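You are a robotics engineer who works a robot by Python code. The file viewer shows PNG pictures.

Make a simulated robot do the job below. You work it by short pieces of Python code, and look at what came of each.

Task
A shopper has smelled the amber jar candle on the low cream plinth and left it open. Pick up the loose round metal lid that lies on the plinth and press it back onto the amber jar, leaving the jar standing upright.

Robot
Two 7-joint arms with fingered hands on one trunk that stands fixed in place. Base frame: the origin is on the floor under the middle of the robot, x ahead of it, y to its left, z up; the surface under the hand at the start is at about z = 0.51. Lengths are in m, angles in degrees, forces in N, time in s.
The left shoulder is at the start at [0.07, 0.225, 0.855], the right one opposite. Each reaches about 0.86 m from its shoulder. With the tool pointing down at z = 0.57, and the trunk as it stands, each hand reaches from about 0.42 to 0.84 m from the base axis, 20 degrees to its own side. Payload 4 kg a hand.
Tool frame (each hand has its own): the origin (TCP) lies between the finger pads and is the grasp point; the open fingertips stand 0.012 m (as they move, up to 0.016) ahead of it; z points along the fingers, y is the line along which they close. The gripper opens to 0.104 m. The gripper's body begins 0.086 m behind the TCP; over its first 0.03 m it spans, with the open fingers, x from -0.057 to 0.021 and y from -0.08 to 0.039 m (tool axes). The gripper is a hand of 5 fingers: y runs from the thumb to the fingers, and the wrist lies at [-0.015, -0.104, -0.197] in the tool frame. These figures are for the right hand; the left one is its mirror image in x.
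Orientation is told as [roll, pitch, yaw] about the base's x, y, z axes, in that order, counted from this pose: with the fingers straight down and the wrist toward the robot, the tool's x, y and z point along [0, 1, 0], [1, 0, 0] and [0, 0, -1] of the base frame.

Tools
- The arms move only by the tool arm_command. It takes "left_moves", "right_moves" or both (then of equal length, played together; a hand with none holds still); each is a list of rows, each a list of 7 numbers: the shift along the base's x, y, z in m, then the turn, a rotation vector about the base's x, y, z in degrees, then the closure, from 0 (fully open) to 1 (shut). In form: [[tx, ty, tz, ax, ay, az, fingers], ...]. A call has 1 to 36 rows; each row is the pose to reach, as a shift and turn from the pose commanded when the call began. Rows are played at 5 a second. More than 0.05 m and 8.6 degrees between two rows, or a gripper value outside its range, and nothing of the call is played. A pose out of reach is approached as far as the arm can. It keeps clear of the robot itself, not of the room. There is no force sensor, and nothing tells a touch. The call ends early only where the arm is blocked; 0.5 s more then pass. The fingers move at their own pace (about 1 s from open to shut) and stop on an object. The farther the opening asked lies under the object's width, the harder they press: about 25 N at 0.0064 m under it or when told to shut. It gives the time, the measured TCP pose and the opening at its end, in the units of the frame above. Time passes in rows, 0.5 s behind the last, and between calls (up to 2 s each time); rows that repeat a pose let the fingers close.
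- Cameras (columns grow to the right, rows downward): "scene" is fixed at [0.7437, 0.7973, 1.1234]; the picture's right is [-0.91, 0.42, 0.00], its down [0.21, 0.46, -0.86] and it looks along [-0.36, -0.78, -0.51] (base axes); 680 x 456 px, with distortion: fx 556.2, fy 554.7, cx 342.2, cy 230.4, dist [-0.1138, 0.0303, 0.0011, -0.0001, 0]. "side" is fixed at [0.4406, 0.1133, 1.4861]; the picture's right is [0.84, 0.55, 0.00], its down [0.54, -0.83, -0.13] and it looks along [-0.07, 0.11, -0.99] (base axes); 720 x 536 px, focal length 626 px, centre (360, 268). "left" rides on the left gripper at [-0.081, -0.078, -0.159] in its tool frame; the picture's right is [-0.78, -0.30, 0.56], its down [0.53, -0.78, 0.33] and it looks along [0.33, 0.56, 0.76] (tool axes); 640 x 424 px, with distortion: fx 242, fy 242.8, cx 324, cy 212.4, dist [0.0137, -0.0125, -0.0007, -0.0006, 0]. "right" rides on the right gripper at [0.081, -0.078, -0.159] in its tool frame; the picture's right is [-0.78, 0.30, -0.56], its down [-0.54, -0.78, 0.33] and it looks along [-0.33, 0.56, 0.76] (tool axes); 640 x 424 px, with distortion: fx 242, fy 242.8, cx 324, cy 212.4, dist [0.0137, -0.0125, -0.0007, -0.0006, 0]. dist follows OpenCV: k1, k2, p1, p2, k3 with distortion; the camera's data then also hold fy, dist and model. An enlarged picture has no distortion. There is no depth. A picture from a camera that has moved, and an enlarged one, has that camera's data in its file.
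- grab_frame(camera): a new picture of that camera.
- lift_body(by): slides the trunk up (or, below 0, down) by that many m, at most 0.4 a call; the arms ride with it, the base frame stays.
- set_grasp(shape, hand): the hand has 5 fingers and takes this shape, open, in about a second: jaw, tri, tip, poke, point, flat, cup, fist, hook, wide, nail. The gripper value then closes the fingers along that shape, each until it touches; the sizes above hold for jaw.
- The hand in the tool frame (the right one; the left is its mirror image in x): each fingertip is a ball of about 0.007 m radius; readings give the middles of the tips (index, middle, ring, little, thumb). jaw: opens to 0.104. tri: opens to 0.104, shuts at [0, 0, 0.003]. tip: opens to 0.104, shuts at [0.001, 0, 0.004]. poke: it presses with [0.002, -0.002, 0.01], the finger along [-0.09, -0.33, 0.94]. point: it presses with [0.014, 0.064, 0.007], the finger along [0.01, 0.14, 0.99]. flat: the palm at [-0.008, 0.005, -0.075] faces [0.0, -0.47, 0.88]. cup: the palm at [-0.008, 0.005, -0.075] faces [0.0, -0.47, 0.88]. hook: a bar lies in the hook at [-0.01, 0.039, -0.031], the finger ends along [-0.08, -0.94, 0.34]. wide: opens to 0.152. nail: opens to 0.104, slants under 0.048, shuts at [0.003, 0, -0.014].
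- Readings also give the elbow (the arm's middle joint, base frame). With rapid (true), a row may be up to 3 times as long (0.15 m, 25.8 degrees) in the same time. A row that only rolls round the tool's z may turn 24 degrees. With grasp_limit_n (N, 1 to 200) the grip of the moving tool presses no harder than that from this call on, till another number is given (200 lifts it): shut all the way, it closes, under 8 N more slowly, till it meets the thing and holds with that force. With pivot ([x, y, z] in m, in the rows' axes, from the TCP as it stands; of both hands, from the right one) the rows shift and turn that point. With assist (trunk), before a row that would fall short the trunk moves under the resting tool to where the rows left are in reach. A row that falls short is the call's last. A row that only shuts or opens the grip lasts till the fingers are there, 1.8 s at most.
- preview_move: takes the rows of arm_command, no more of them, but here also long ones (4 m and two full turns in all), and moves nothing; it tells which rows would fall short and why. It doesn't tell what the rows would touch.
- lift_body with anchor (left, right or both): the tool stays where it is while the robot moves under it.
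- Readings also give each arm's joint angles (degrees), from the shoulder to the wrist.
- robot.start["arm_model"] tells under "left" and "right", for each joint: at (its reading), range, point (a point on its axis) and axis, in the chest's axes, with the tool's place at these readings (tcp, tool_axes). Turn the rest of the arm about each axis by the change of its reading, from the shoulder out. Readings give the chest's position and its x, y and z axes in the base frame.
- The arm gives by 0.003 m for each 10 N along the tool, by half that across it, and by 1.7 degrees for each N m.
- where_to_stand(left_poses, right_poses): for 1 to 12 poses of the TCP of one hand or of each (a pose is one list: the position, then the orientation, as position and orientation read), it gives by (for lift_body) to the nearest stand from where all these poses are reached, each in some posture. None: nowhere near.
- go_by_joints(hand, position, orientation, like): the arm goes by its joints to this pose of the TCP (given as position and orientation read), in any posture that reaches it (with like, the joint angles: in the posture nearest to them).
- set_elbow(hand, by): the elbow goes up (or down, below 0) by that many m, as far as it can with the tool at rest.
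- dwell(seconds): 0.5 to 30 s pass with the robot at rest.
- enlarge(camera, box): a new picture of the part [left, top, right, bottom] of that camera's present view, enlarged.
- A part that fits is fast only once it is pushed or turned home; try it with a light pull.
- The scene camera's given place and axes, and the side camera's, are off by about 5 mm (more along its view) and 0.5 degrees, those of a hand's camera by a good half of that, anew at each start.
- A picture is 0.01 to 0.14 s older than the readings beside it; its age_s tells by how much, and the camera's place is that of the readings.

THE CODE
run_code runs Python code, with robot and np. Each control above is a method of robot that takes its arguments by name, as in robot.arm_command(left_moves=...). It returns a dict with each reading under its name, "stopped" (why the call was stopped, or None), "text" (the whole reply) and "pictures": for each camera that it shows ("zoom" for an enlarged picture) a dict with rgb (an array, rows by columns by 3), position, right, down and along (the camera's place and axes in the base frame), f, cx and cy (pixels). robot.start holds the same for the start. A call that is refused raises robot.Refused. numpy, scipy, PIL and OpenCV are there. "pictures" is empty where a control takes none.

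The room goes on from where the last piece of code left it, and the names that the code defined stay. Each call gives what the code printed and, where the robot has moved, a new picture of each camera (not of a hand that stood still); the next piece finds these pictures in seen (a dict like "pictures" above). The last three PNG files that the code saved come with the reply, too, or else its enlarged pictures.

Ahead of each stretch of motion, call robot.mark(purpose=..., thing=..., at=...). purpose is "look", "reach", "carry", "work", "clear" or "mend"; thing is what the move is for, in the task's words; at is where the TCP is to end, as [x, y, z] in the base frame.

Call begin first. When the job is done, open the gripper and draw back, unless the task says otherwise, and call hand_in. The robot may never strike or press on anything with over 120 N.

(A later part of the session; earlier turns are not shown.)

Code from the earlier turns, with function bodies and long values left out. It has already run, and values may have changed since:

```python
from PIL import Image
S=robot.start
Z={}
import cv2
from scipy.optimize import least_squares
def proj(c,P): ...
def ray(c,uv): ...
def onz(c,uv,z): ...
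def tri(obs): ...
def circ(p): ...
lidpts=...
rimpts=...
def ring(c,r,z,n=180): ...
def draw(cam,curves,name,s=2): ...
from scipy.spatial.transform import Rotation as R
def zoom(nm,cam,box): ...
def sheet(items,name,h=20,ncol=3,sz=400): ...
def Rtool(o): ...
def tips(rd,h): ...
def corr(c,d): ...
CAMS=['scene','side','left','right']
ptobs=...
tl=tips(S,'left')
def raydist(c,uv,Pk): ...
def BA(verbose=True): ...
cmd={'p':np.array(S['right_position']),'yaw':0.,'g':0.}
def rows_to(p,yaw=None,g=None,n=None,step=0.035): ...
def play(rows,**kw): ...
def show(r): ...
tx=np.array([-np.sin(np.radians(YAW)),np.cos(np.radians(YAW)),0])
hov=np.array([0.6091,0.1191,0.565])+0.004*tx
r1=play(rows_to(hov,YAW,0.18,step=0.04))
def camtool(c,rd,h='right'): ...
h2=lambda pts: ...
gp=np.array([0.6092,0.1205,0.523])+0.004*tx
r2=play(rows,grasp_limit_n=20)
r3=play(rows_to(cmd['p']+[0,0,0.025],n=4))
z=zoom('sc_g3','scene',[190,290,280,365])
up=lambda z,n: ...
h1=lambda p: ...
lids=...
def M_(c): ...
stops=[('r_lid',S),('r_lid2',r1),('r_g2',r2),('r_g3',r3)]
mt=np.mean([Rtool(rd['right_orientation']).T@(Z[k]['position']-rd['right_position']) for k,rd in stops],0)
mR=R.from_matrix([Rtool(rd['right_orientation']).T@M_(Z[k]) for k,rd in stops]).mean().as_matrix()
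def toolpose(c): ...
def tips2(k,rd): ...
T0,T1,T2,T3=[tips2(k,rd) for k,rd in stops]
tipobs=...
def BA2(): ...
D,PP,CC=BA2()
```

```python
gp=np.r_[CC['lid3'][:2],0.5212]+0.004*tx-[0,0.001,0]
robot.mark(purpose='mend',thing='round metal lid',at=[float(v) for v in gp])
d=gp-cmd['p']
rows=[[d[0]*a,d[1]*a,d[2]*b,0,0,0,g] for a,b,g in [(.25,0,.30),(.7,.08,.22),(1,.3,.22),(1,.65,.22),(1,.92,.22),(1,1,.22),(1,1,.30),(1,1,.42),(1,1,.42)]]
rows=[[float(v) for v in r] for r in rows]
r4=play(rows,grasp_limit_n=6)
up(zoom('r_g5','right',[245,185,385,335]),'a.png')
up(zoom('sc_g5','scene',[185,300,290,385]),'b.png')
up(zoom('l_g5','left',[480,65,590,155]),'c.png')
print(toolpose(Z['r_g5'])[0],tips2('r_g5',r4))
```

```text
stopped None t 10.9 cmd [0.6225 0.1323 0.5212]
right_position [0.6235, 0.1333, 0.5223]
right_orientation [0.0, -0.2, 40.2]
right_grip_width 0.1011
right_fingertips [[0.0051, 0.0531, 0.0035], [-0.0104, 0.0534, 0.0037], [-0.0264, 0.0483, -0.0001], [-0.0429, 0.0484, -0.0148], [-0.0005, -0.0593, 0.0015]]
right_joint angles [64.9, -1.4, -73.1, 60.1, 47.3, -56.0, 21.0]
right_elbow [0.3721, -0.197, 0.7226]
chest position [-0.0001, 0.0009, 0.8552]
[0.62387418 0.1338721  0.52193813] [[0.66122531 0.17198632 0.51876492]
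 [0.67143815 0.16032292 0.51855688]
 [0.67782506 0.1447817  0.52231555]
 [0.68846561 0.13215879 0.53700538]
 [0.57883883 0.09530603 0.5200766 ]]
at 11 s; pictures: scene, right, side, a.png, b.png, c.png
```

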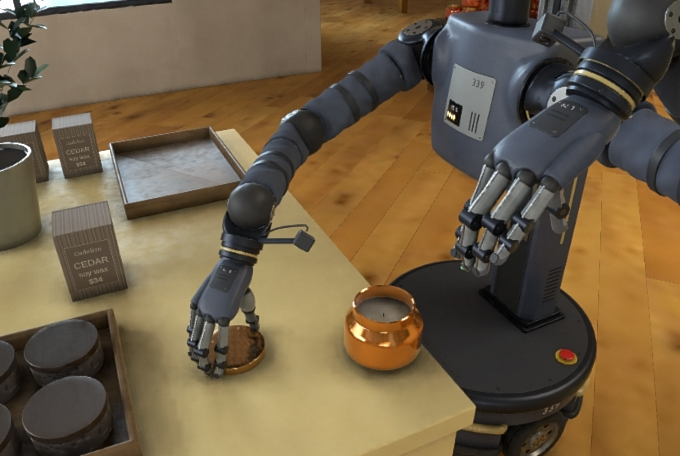

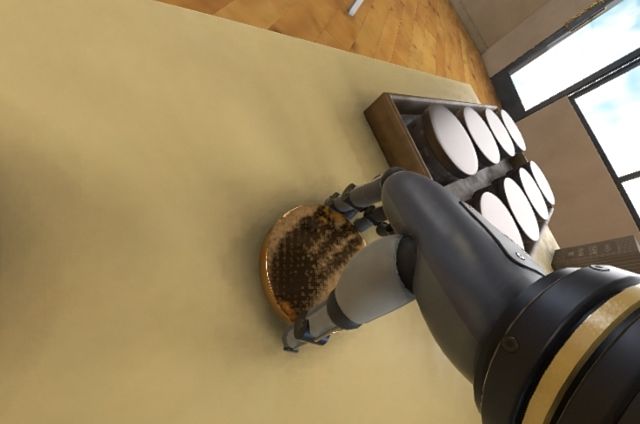

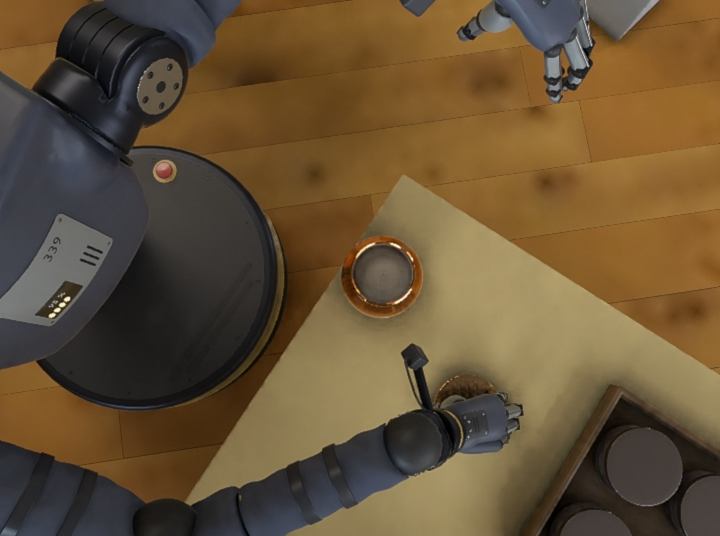

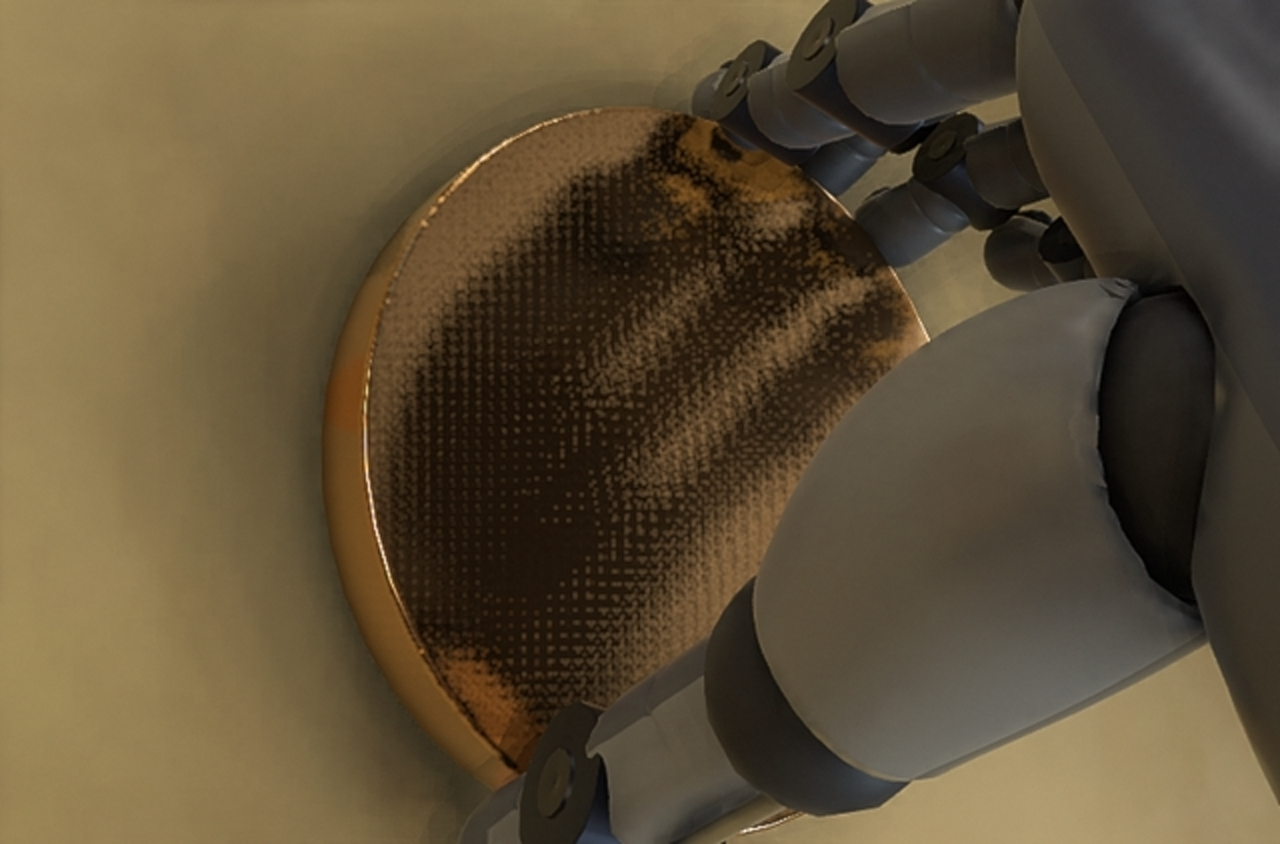

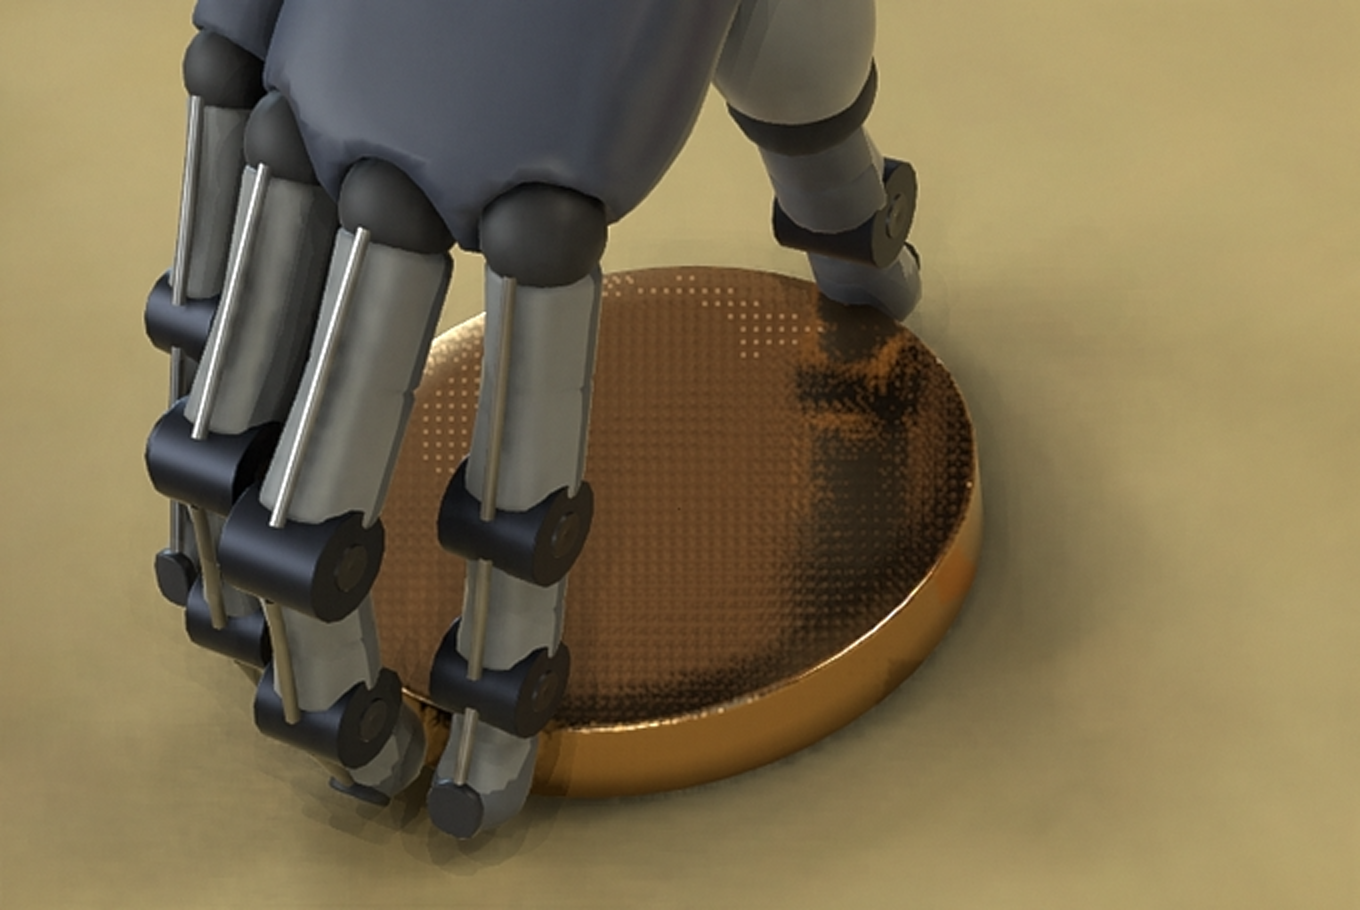

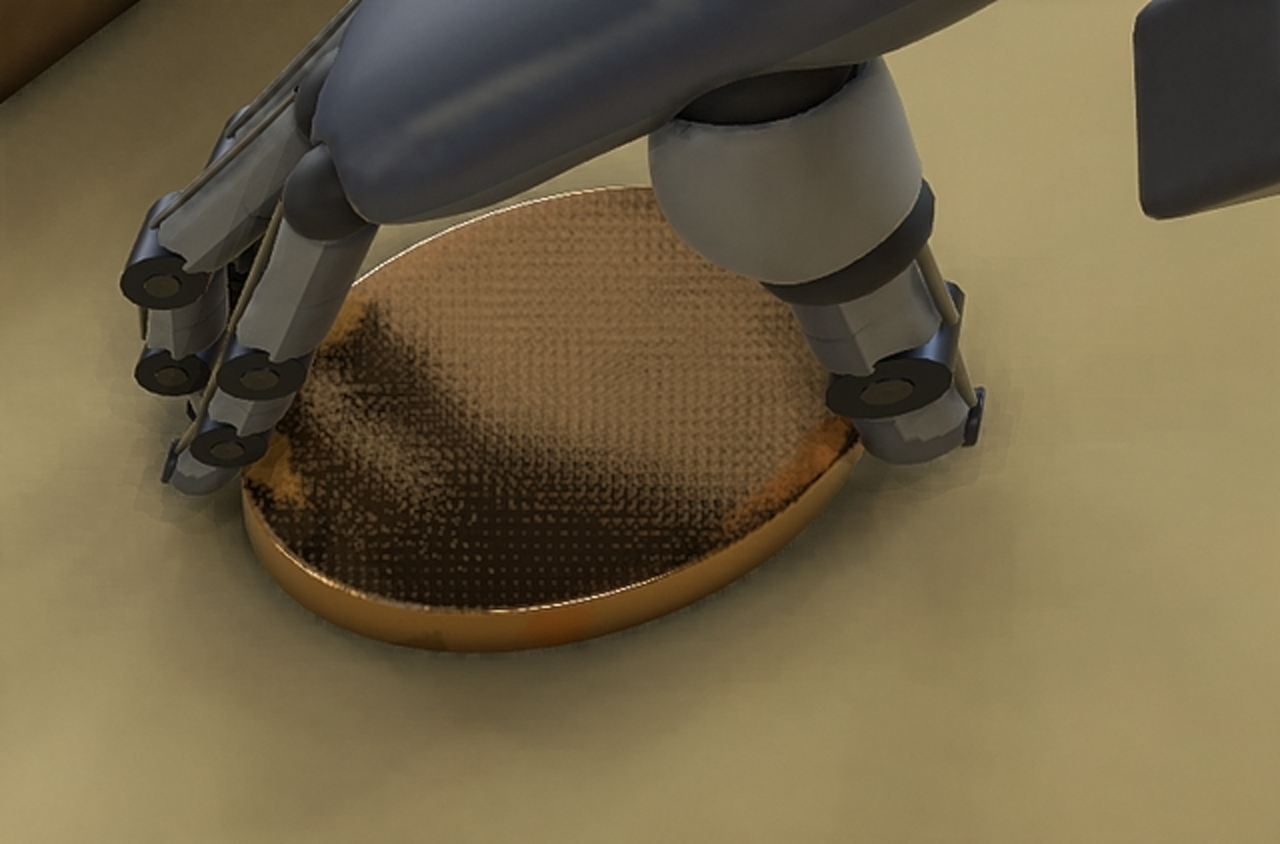

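```python
robot.mark(purpose='carry',thing='round metal lid',at=[0.407,0.224,0.63])
r5=play(rows_to(cmd['p']+[0,0,0.018],n=4))
up(zoom('r_g6','right',[245,185,385,335]),'a.png')
up(zoom('sc_g6','scene',[180,290,285,375]),'b.png')
up(zoom('l_g6','left',[480,60,590,150]),'c.png')
print(toolpose(Z['r_g6'])[0],tips2('r_g6',r5))
```

```text
stopped None t 12.2 cmd [0.6225 0.1323 0.5392]
right_position [0.6232, 0.1317, 0.5388]
right_orientation [0.0, -0.1, 40.1]
right_grip_width 0.1011
right_fingertips [[0.0063, 0.0524, 0.0049], [-0.0104, 0.0534, 0.0037], [-0.0264, 0.0483, -0.0001], [-0.0429, 0.0484, -0.0148], [-0.0005, -0.0593, 0.0015]]
right_joint angles [66.7, -0.7, -73.7, 61.8, 48.7, -57.5, 21.9]
right_elbow [0.375, -0.1997, 0.7319]
chest position [0.0011, 0.0014, 0.857]
[0.62192267 0.1319873  0.53864015] [[0.6579394  0.17058213 0.53387627]
 [0.66946388 0.15845345 0.53506433]
 [0.67586916 0.14292337 0.53883778]
 [0.68655831 0.13033707 0.55352373]
 [0.57690073 0.09339588 0.53699185]]
at 12 s; pictures: scene, right, side, a.png, b.png, c.png
```

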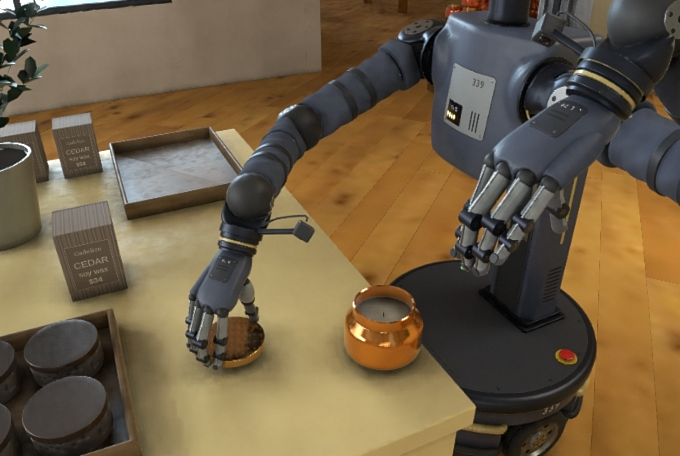

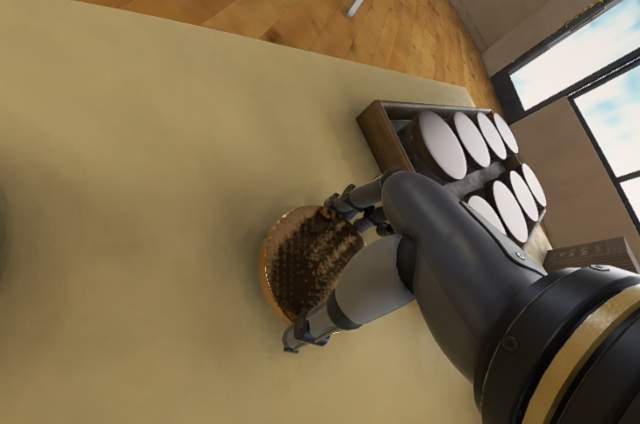

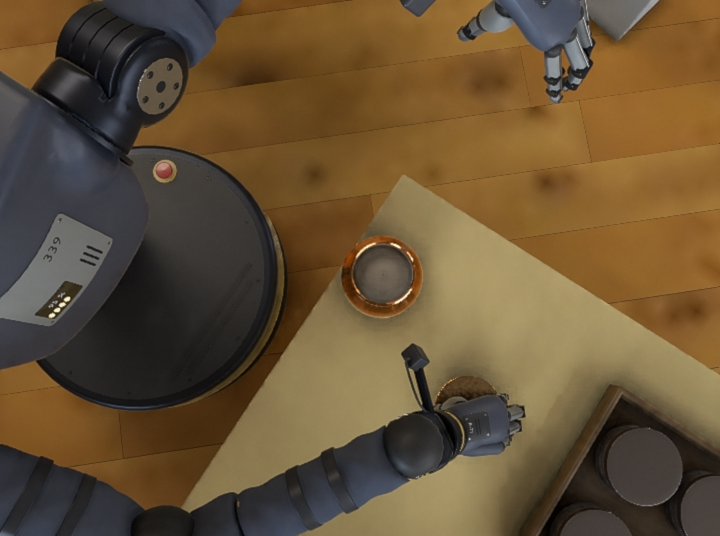

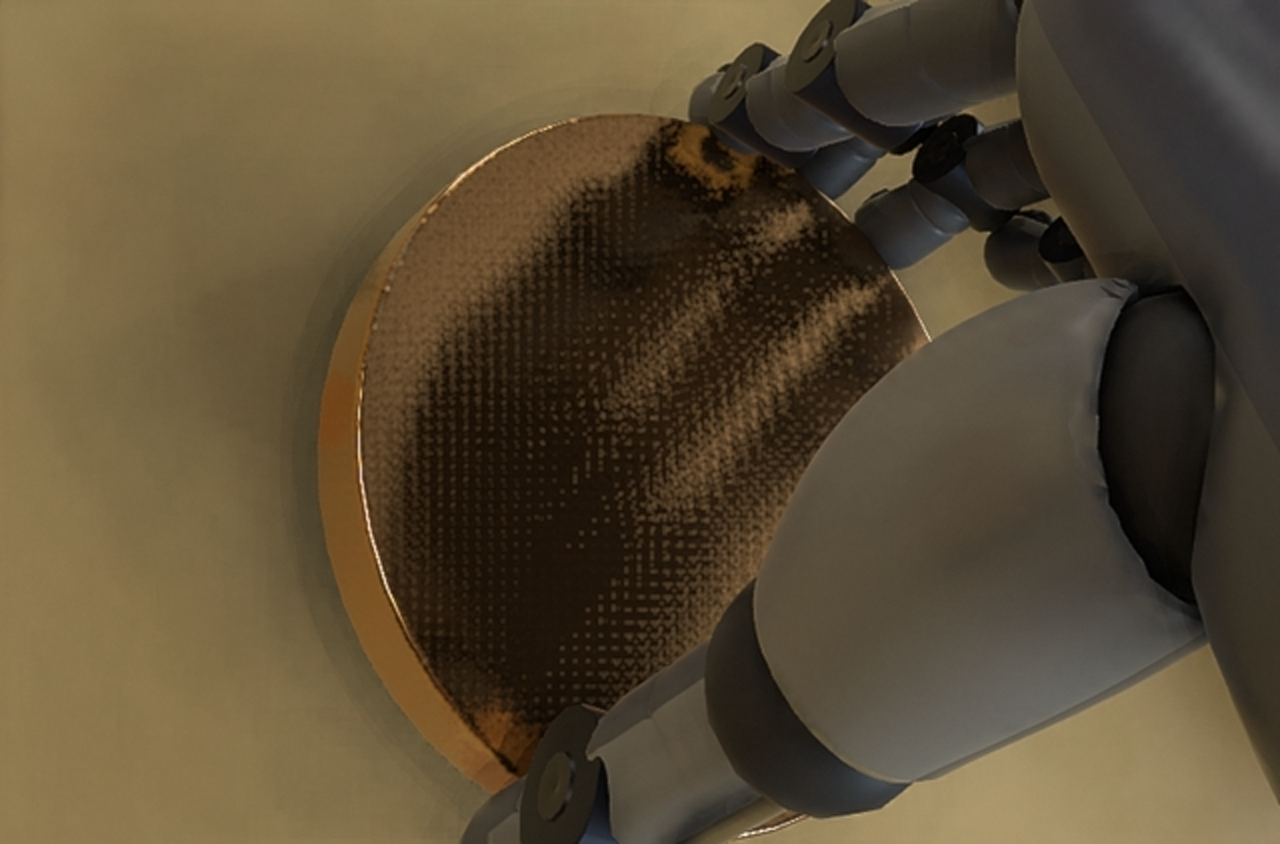

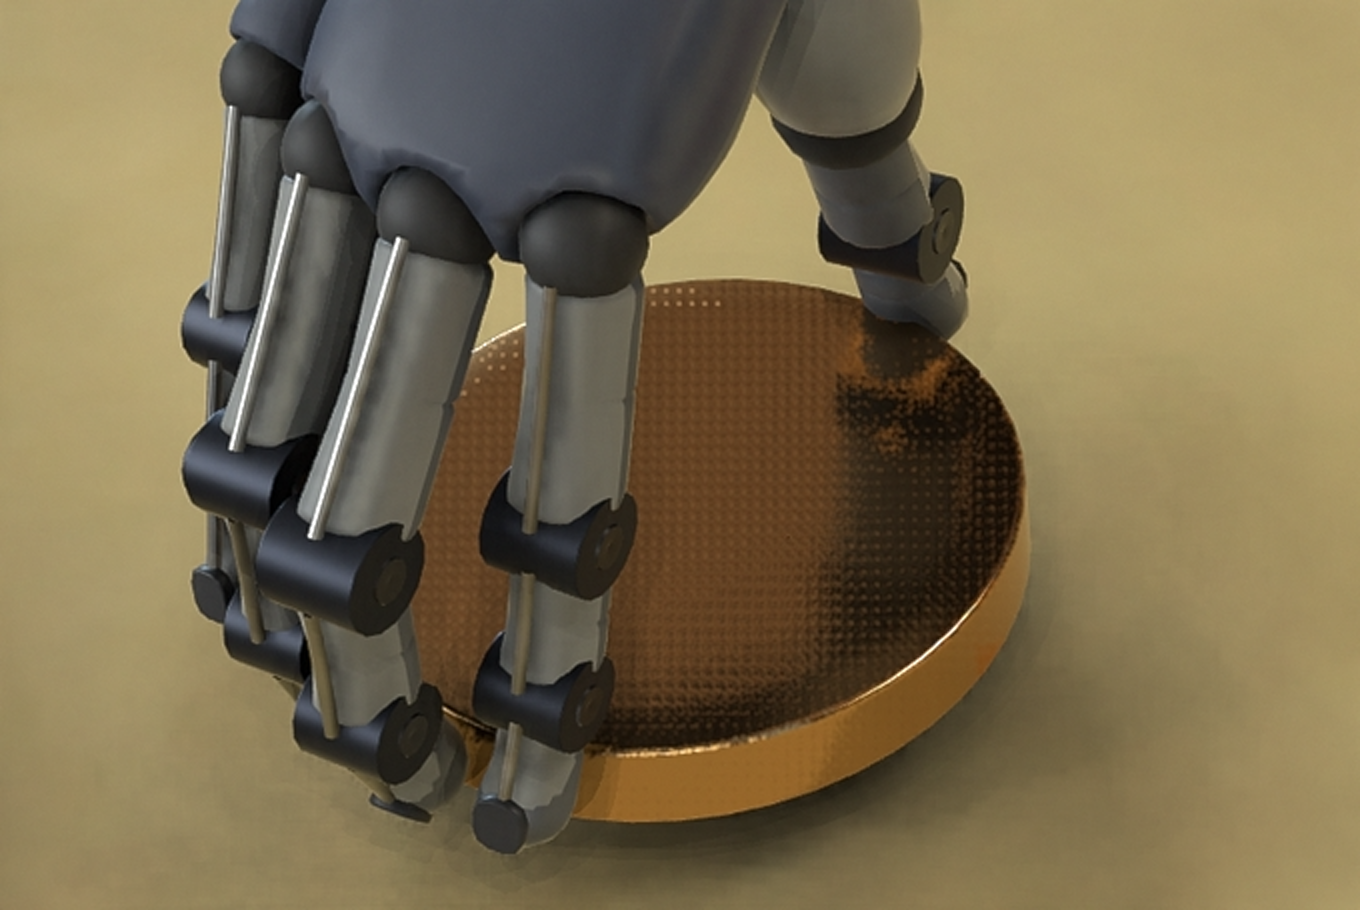

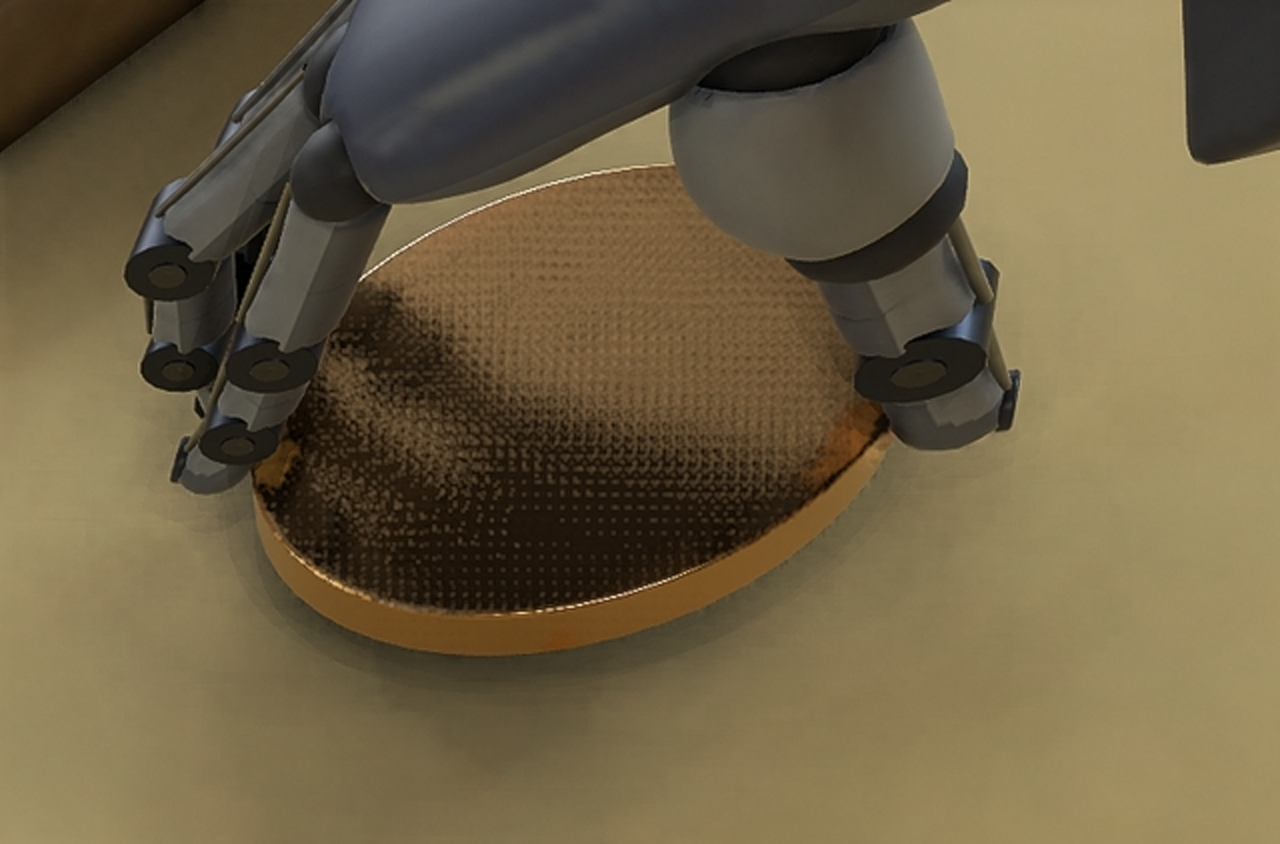

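```python
def onplane(c,uv,p0,n):
    d=ray(c,uv);t=((p0-c['position'])@n)/(d@n);return c['position']+d*t[:,None]
def lidfit(top,bot,x0,r=0.0496,h=0.0133,rb=0.050):
    def f(x):
        n=np.array([x[3],x[4],1]);n/=np.linalg.norm(n);res=[]
        for obs,dz,rr in((top,0,r),(bot,h,rb)):
            for k,v in obs.items():
                c=corr(Z[k],D[Z[k]['cam']]);p0=x[:3]-n*dz
                res+=list(np.linalg.norm(onplane(c,v,p0,n)-p0,axis=1)-rr)
        return np.array(res)*1e3
    s=least_squares(f,np.r_[x0,0,0],x_scale=[.001]*3+[.02]*2)
    sd=np.sqrt(np.diag(np.linalg.inv(s.jac.T@s.jac)))*np.std(s.fun)
    print('top centre',np.round(s.x[:3],4),'normal deg',np.round(np.degrees(s.x[3:]),2),'rms mm',np.round(np.std(s.fun),2),'sd',np.round(sd[:3]*1e3,2),np.round(np.degrees(sd[3:]),2))
    return s.x
top6={'r_g6':h2([(358,440),(364,360),(387,285),(428,210),(470,170),(530,134),(600,115),(670,117),(800,174),(845,215),(895,275),(928,335),(755,830),(515,772),(460,715),(415,650),(380,570),(363,500)]),
'sc_g6':h2([(660,282),(730,279),(800,286),(850,297),(960,355),(1005,415),(1023,480),(1012,545),(970,612),(900,675),(820,720),(740,744),(660,753),(610,751),(450,712),(480,347),(520,326)]),
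'l_g6':h2([(365,277),(420,240),(490,205),(570,178),(660,165),(880,437),(830,485),(760,537),(690,571),(600,601),(510,614),(430,608),(350,587),(295,552),(262,505)])}
bot6={'r_g6':h2([(318,460),(325,380),(345,310),(325,540),(345,615),(385,690),(430,745),(480,790)]),
'sc_g6':h2([(600,820),(660,822),(760,809),(850,775),(930,724),(990,664),(1023,600)]),
'l_g6':h2([(275,572),(320,615),(400,645),(490,656),(580,644),(680,612),(770,562),(840,510)])}
print('check on the plinth:');lidfit(lids['lid3'],{},[.625,.13,.524]);lidfit(lids['lid'],{},[.61,.12,.524])
print('held:');lidfit(top6,{},[.625,.13,.54]);x6=lidfit(top6,bot6,[.625,.13,.54])
p6,R6=toolpose(Z['r_g6']);n6=np.r_[x6[3:],1];n6/=np.linalg.norm(n6)
print('in tool',R6.T@(x6[:3]-p6),np.degrees(R6.T@n6))
def ring3(c,n,r,k=90):
    a=np.cross(n,[1,0,0]);a/=np.linalg.norm(a);b=np.cross(n,a);t=np.linspace(0,2*np.pi,k,endpoint=False)[:,None]
    return c+r*(np.cos(t)*a+np.sin(t)*b)
for k,nm in(('r_g6','a.png'),('sc_g6','b.png'),('l_g6','c.png')):
    draw(corr(Z[k],D[Z[k]['cam']]),[(ring3(x6[:3],n6,.0496),(0,255,0)),(ring3(x6[:3]-n6*.0133,n6,.05),(0,0,255))],nm)
```

```text
check on the plinth:
top centre [0.625  0.1303 0.5243] normal deg [-0.   -0.01] rms mm 0.45 sd [0.08 0.1  0.12] [0.17 0.15]
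top centre [0.6094 0.1208 0.5241] normal deg [0.4 0. ] rms mm 0.46 sd [0.08 0.08 0.13] [0.18 0.15]
held:
top centre [0.6238 0.1272 0.5391] normal deg [-0.87  2.67] rms mm 0.44 sd [0.1  0.12 0.13] [0.17 0.15]
top centre [0.6237 0.1274 0.5392] normal deg [-0.72  2.62] rms mm 0.62 sd [0.12 0.15 0.17] [0.23 0.19]
in tool [-0.00467978 -0.0016126  -0.00061558] [  2.51571103   1.27659364 -57.22628641]
at 12 s; pictures: a.png, b.png, c.png
```

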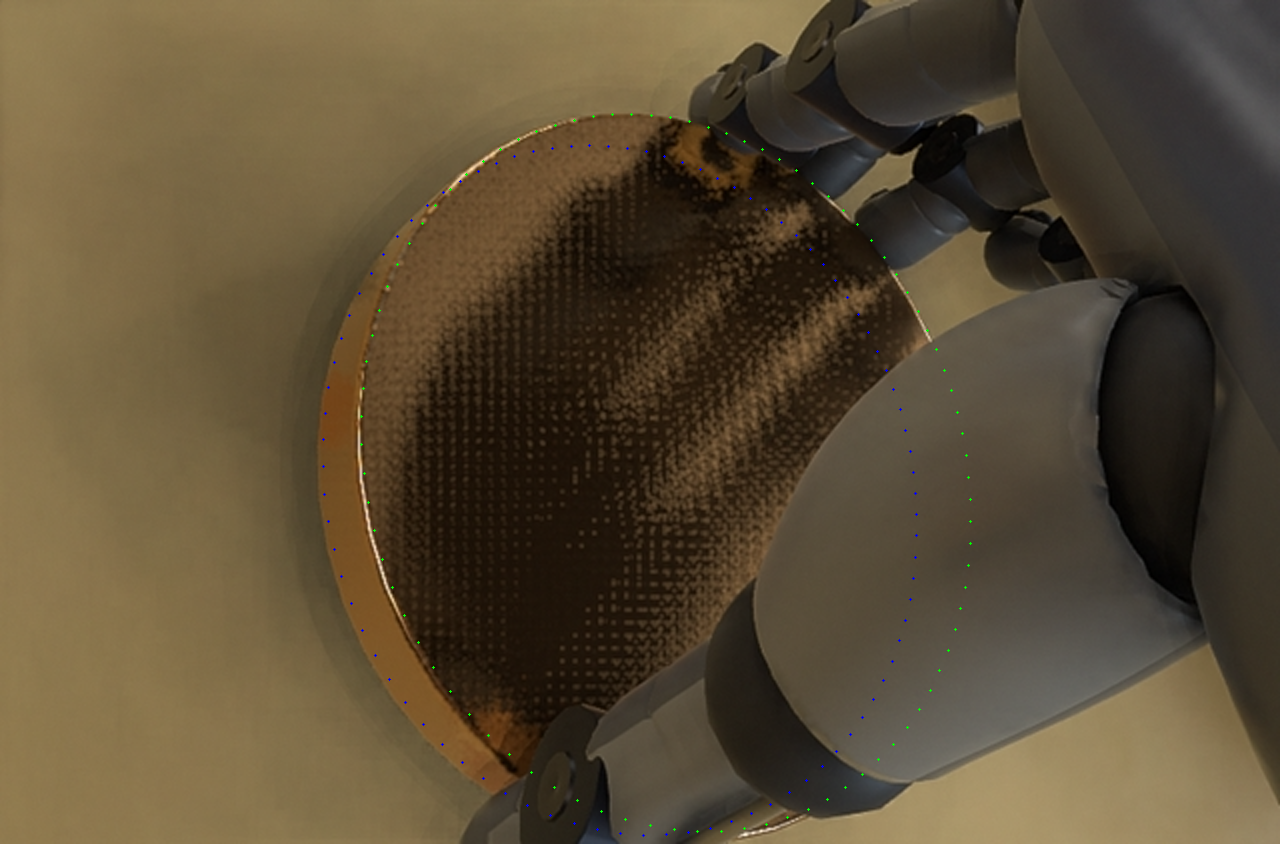

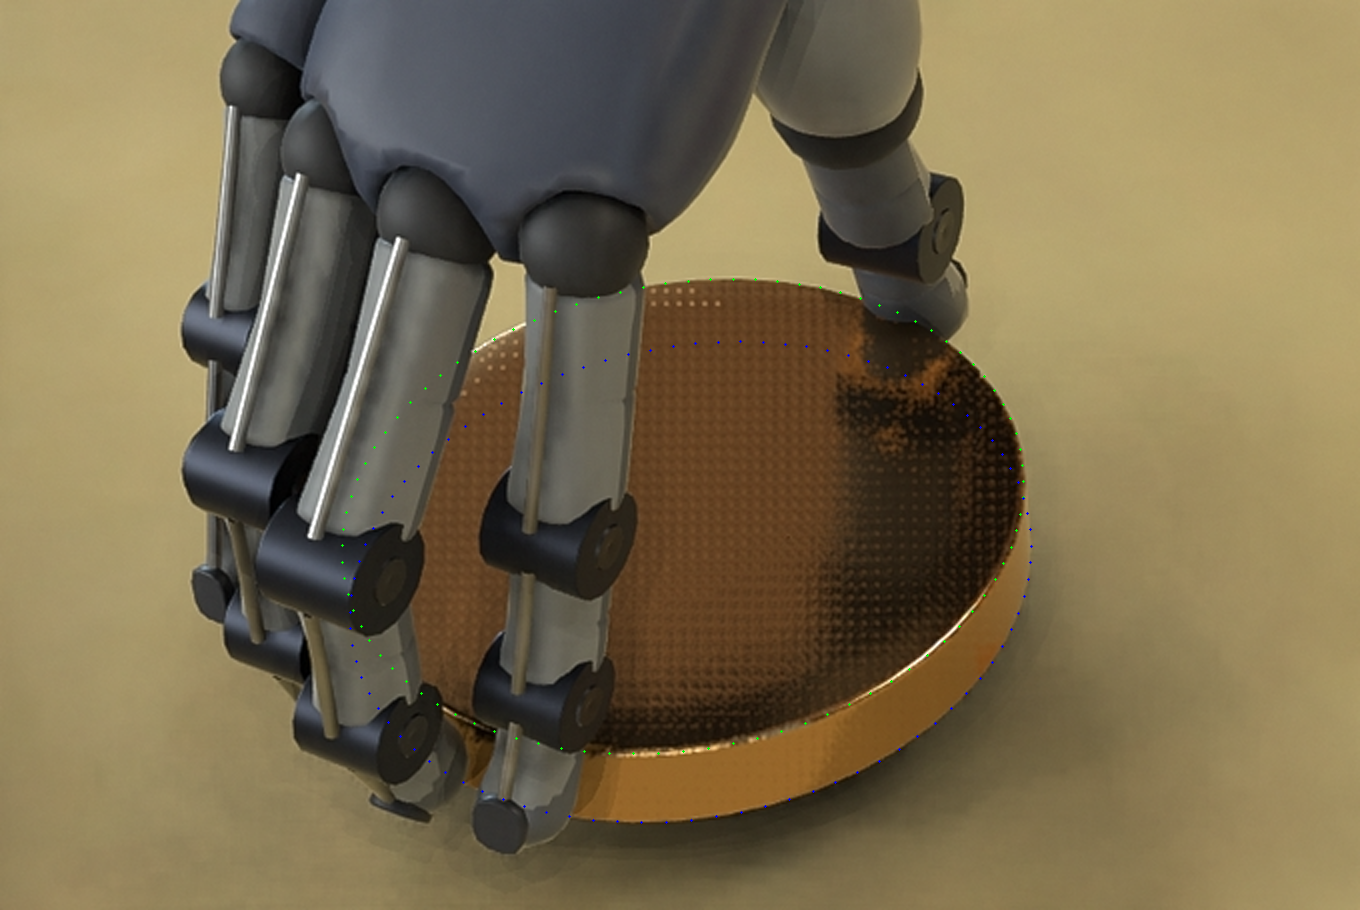

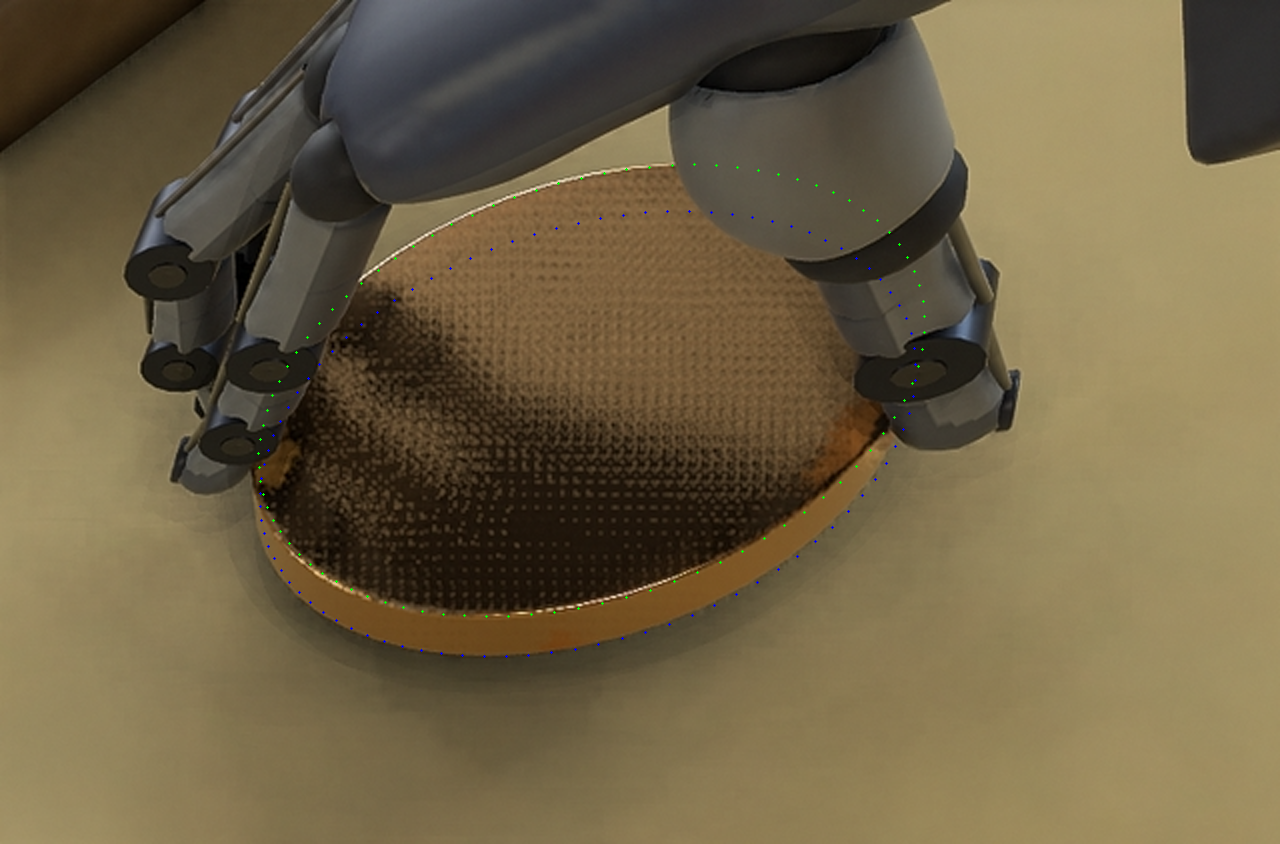

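```python
print(r5['pictures'].keys())
z=zoom('r_g6b','right',[245,185,385,335])
def shift(a,b,box):
    x0,y0,x1,y1=box
    A=cv2.cvtColor(a,cv2.COLOR_RGB2GRAY).astype(np.float32);B=cv2.cvtColor(b,cv2.COLOR_RGB2GRAY).astype(np.float32)
    return np.round(cv2.phaseCorrelate(A[y0:y1,x0:x1].copy(),B[y0:y1,x0:x1].copy(),cv2.createHanningWindow((x1-x0,y1-y0),cv2.CV_32F))[0],2)
for box in [(150,180,230,260),(200,60,300,130),(190,300,270,400)]:
    print(shift(Z['r_g5']['rgb'],Z['r_g6']['rgb'],box),shift(Z['r_g6']['rgb'],Z['r_g6b']['rgb'],box))
g=robot.grab_frame(camera='right')
print(g['taken'],Z['r_g6']['age_s'],z['age_s'])
if 'right' in r5['pictures']:
    ims=[r4['pictures']['right']['rgb'],r5['pictures']['right']['rgb'],seen['right']['rgb'],g['pictures']['right']['rgb']]
    for im in ims: print(shift(ims[1],im,(250,230,300,300)),shift(ims[1],im,(270,195,330,240)))
    Image.fromarray(np.hstack([cv2.resize(i[195:345,250:375],None,fx=3,fy=3,interpolation=cv2.INTER_CUBIC) for i in ims])).save('a.png')
```

```text
dict_keys([])
[-3.09  1.  ] [0.01 0.04]
[-2.81  3.08] [ 0.03 -0.  ]
[-2.44 -0.11] [0. 0.]
 0.036 0.036
at 12 s; pictures: 062_zoom.png
```

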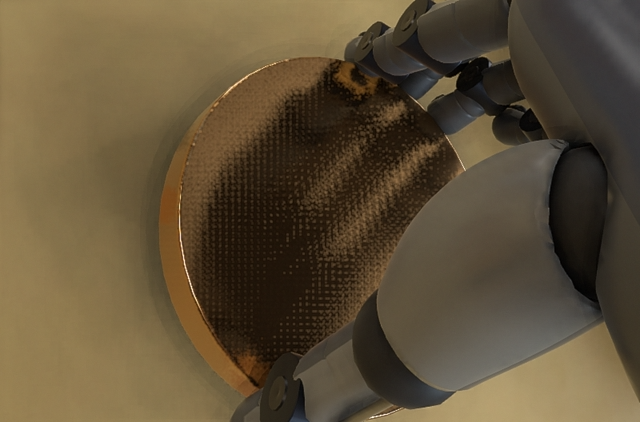

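```python
r6=robot.dwell(seconds=1.5);show(r6)
z=zoom('r_g7','right',[245,185,385,335])
for box in [(150,180,230,260),(200,60,300,130),(190,300,270,400)]:
    print(shift(Z['r_g6']['rgb'],Z['r_g7']['rgb'],box))
```

```text
stopped None t 13.7 cmd [0.6225 0.1323 0.5392]
right_position [0.6234, 0.1321, 0.5388]
right_orientation [0.1, -0.1, 40.1]
right_grip_width 0.101
right_fingertips [[0.0063, 0.0524, 0.0049], [-0.0104, 0.0534, 0.0037], [-0.0273, 0.048, 0.0001], [-0.0429, 0.0484, -0.0148], [-0.0005, -0.0593, 0.0015]]
right_joint angles [66.7, -0.8, -73.6, 61.6, 48.8, -57.5, 21.8]
right_elbow [0.3769, -0.203, 0.7317]
chest position [0.0011, 0.0014, 0.857]
[ 0.02 -0.44]
[-0.76  0.28]
[-0.26 -0.08]
at 14 s; pictures: scene, side, 065_zoom.png
```

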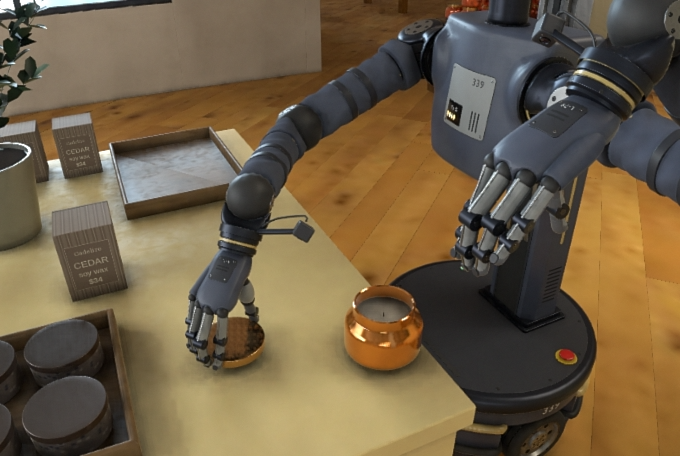

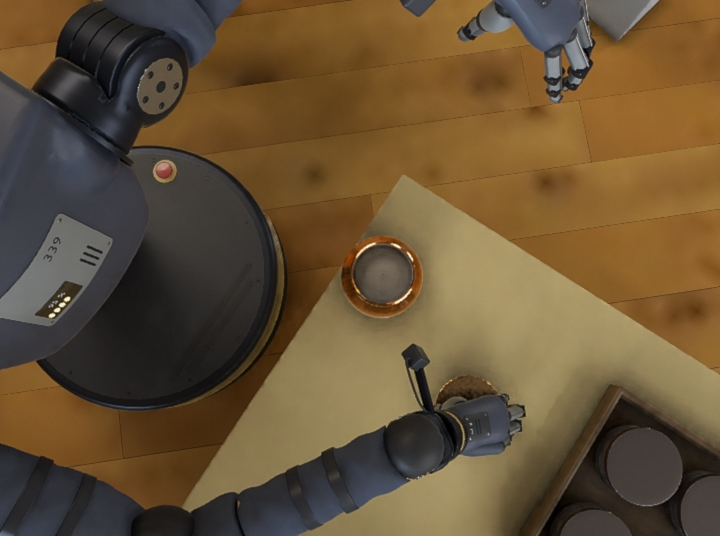

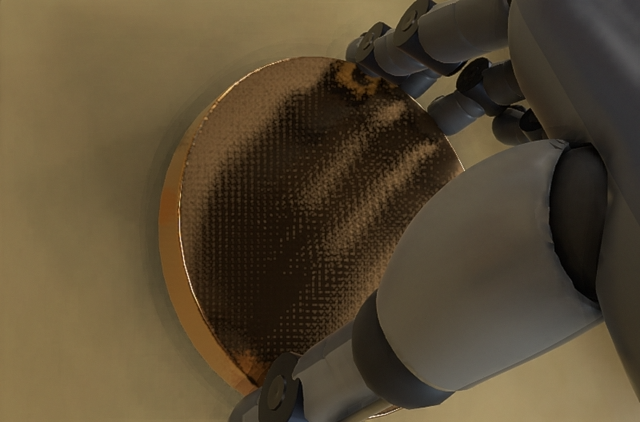

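```python
n6=np.array([np.radians(-0.8),np.radians(2.65),1]);n6/=np.linalg.norm(n6)
rv=np.degrees(np.cross(n6,[0,0,1]))
off=R.from_rotvec(np.radians(rv)).apply(x6[:3]-p6)
J=CC['rim']
tgt=np.array([J[0],J[1],J[2]+0.0133+0.007])-off+(cmd['p']-p6)
P0=cmd['p'].copy();P1=P0+[-0.02,0.01,0.14];P2=tgt+[0.012,-0.005,0.04]
rows=[];N=15
for i in range(1,N+1):
    t=i/N;s=0.5*(3*t*t-2*t**3)+0.5*(t*t*(2-t)) if False else 3*t*t-2*t**3
    p=(1-s)**3*P0+3*(1-s)**2*s*P1+3*(1-s)*s*s*P2+s**3*tgt
    rows.append([float(v) for v in list(p-P0)+list(rv*s)+[cmd['g']]])
    print(np.round(p,3),round(np.linalg.norm(p[:2]-J[:2]),3))
print(robot.preview_move(right_moves=rows)['text'])
ok=all((np.linalg.norm((P0+r[:3])[:2]-J[:2])>0.135) or (P0[2]+r[2]>0.62) for r in rows);print(ok)
if ok:
    robot.mark(purpose='carry',thing='round metal lid',at=[float(v) for v in tgt])
    r7=play(rows)
    up(zoom('r_h1','right',[215,165,395,365]),'a.png')
    up(zoom('sc_h1','scene',[325,255,445,365]),'b.png')
    up(zoom('l_h1','left',[505,160,640,280]),'c.png')
    print(toolpose(Z['r_h1'])[0])
```

```text
[0.622 0.133 0.544] 0.23
[0.618 0.134 0.559] 0.226
[0.611 0.137 0.578] 0.219
[0.599 0.143 0.599] 0.205
[0.58  0.152 0.619] 0.184
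[0.556 0.163 0.634] 0.158
[0.527 0.175 0.645] 0.127
[0.498 0.188 0.65 ] 0.094
[0.47 0.2  0.65] 0.064
[0.447 0.211 0.646] 0.038
[0.429 0.218 0.64 ] 0.019
[0.418 0.223 0.634] 0.008
[0.412 0.226 0.628] 0.004
[0.409 0.227 0.624] 0.005
[0.409 0.227 0.622] 0.005
every row is in reach
right fingertips at the last pose, as now bent (base frame): [[0.446, 0.267, 0.618], [0.457, 0.255, 0.619], [0.463, 0.238, 0.622], [0.474, 0.225, 0.636], [0.364, 0.19, 0.619]]
True
stopped None t 16.9 cmd [0.4087 0.2272 0.622 ]
right_position [0.4079, 0.2281, 0.6227]
right_orientation [2.5, -0.8, 39.8]
right_grip_width 0.1009
right_fingertips [[0.0063, 0.0524, 0.0049], [-0.0131, 0.0542, 0.0044], [-0.0273, 0.048, 0.0001], [-0.0429, 0.0484, -0.0148], [-0.0005, -0.0593, 0.0015]]
right_joint angles [80.5, -6.9, -88.3, 96.4, 47.7, -75.1, 67.0]
right_elbow [0.388, -0.1655, 0.7998]
chest position [0.0008, 0.0016, 0.853]
[0.40783448 0.22817529 0.62217918]
at 17 s; pictures: scene, right, side, a.png, b.png, c.png
```

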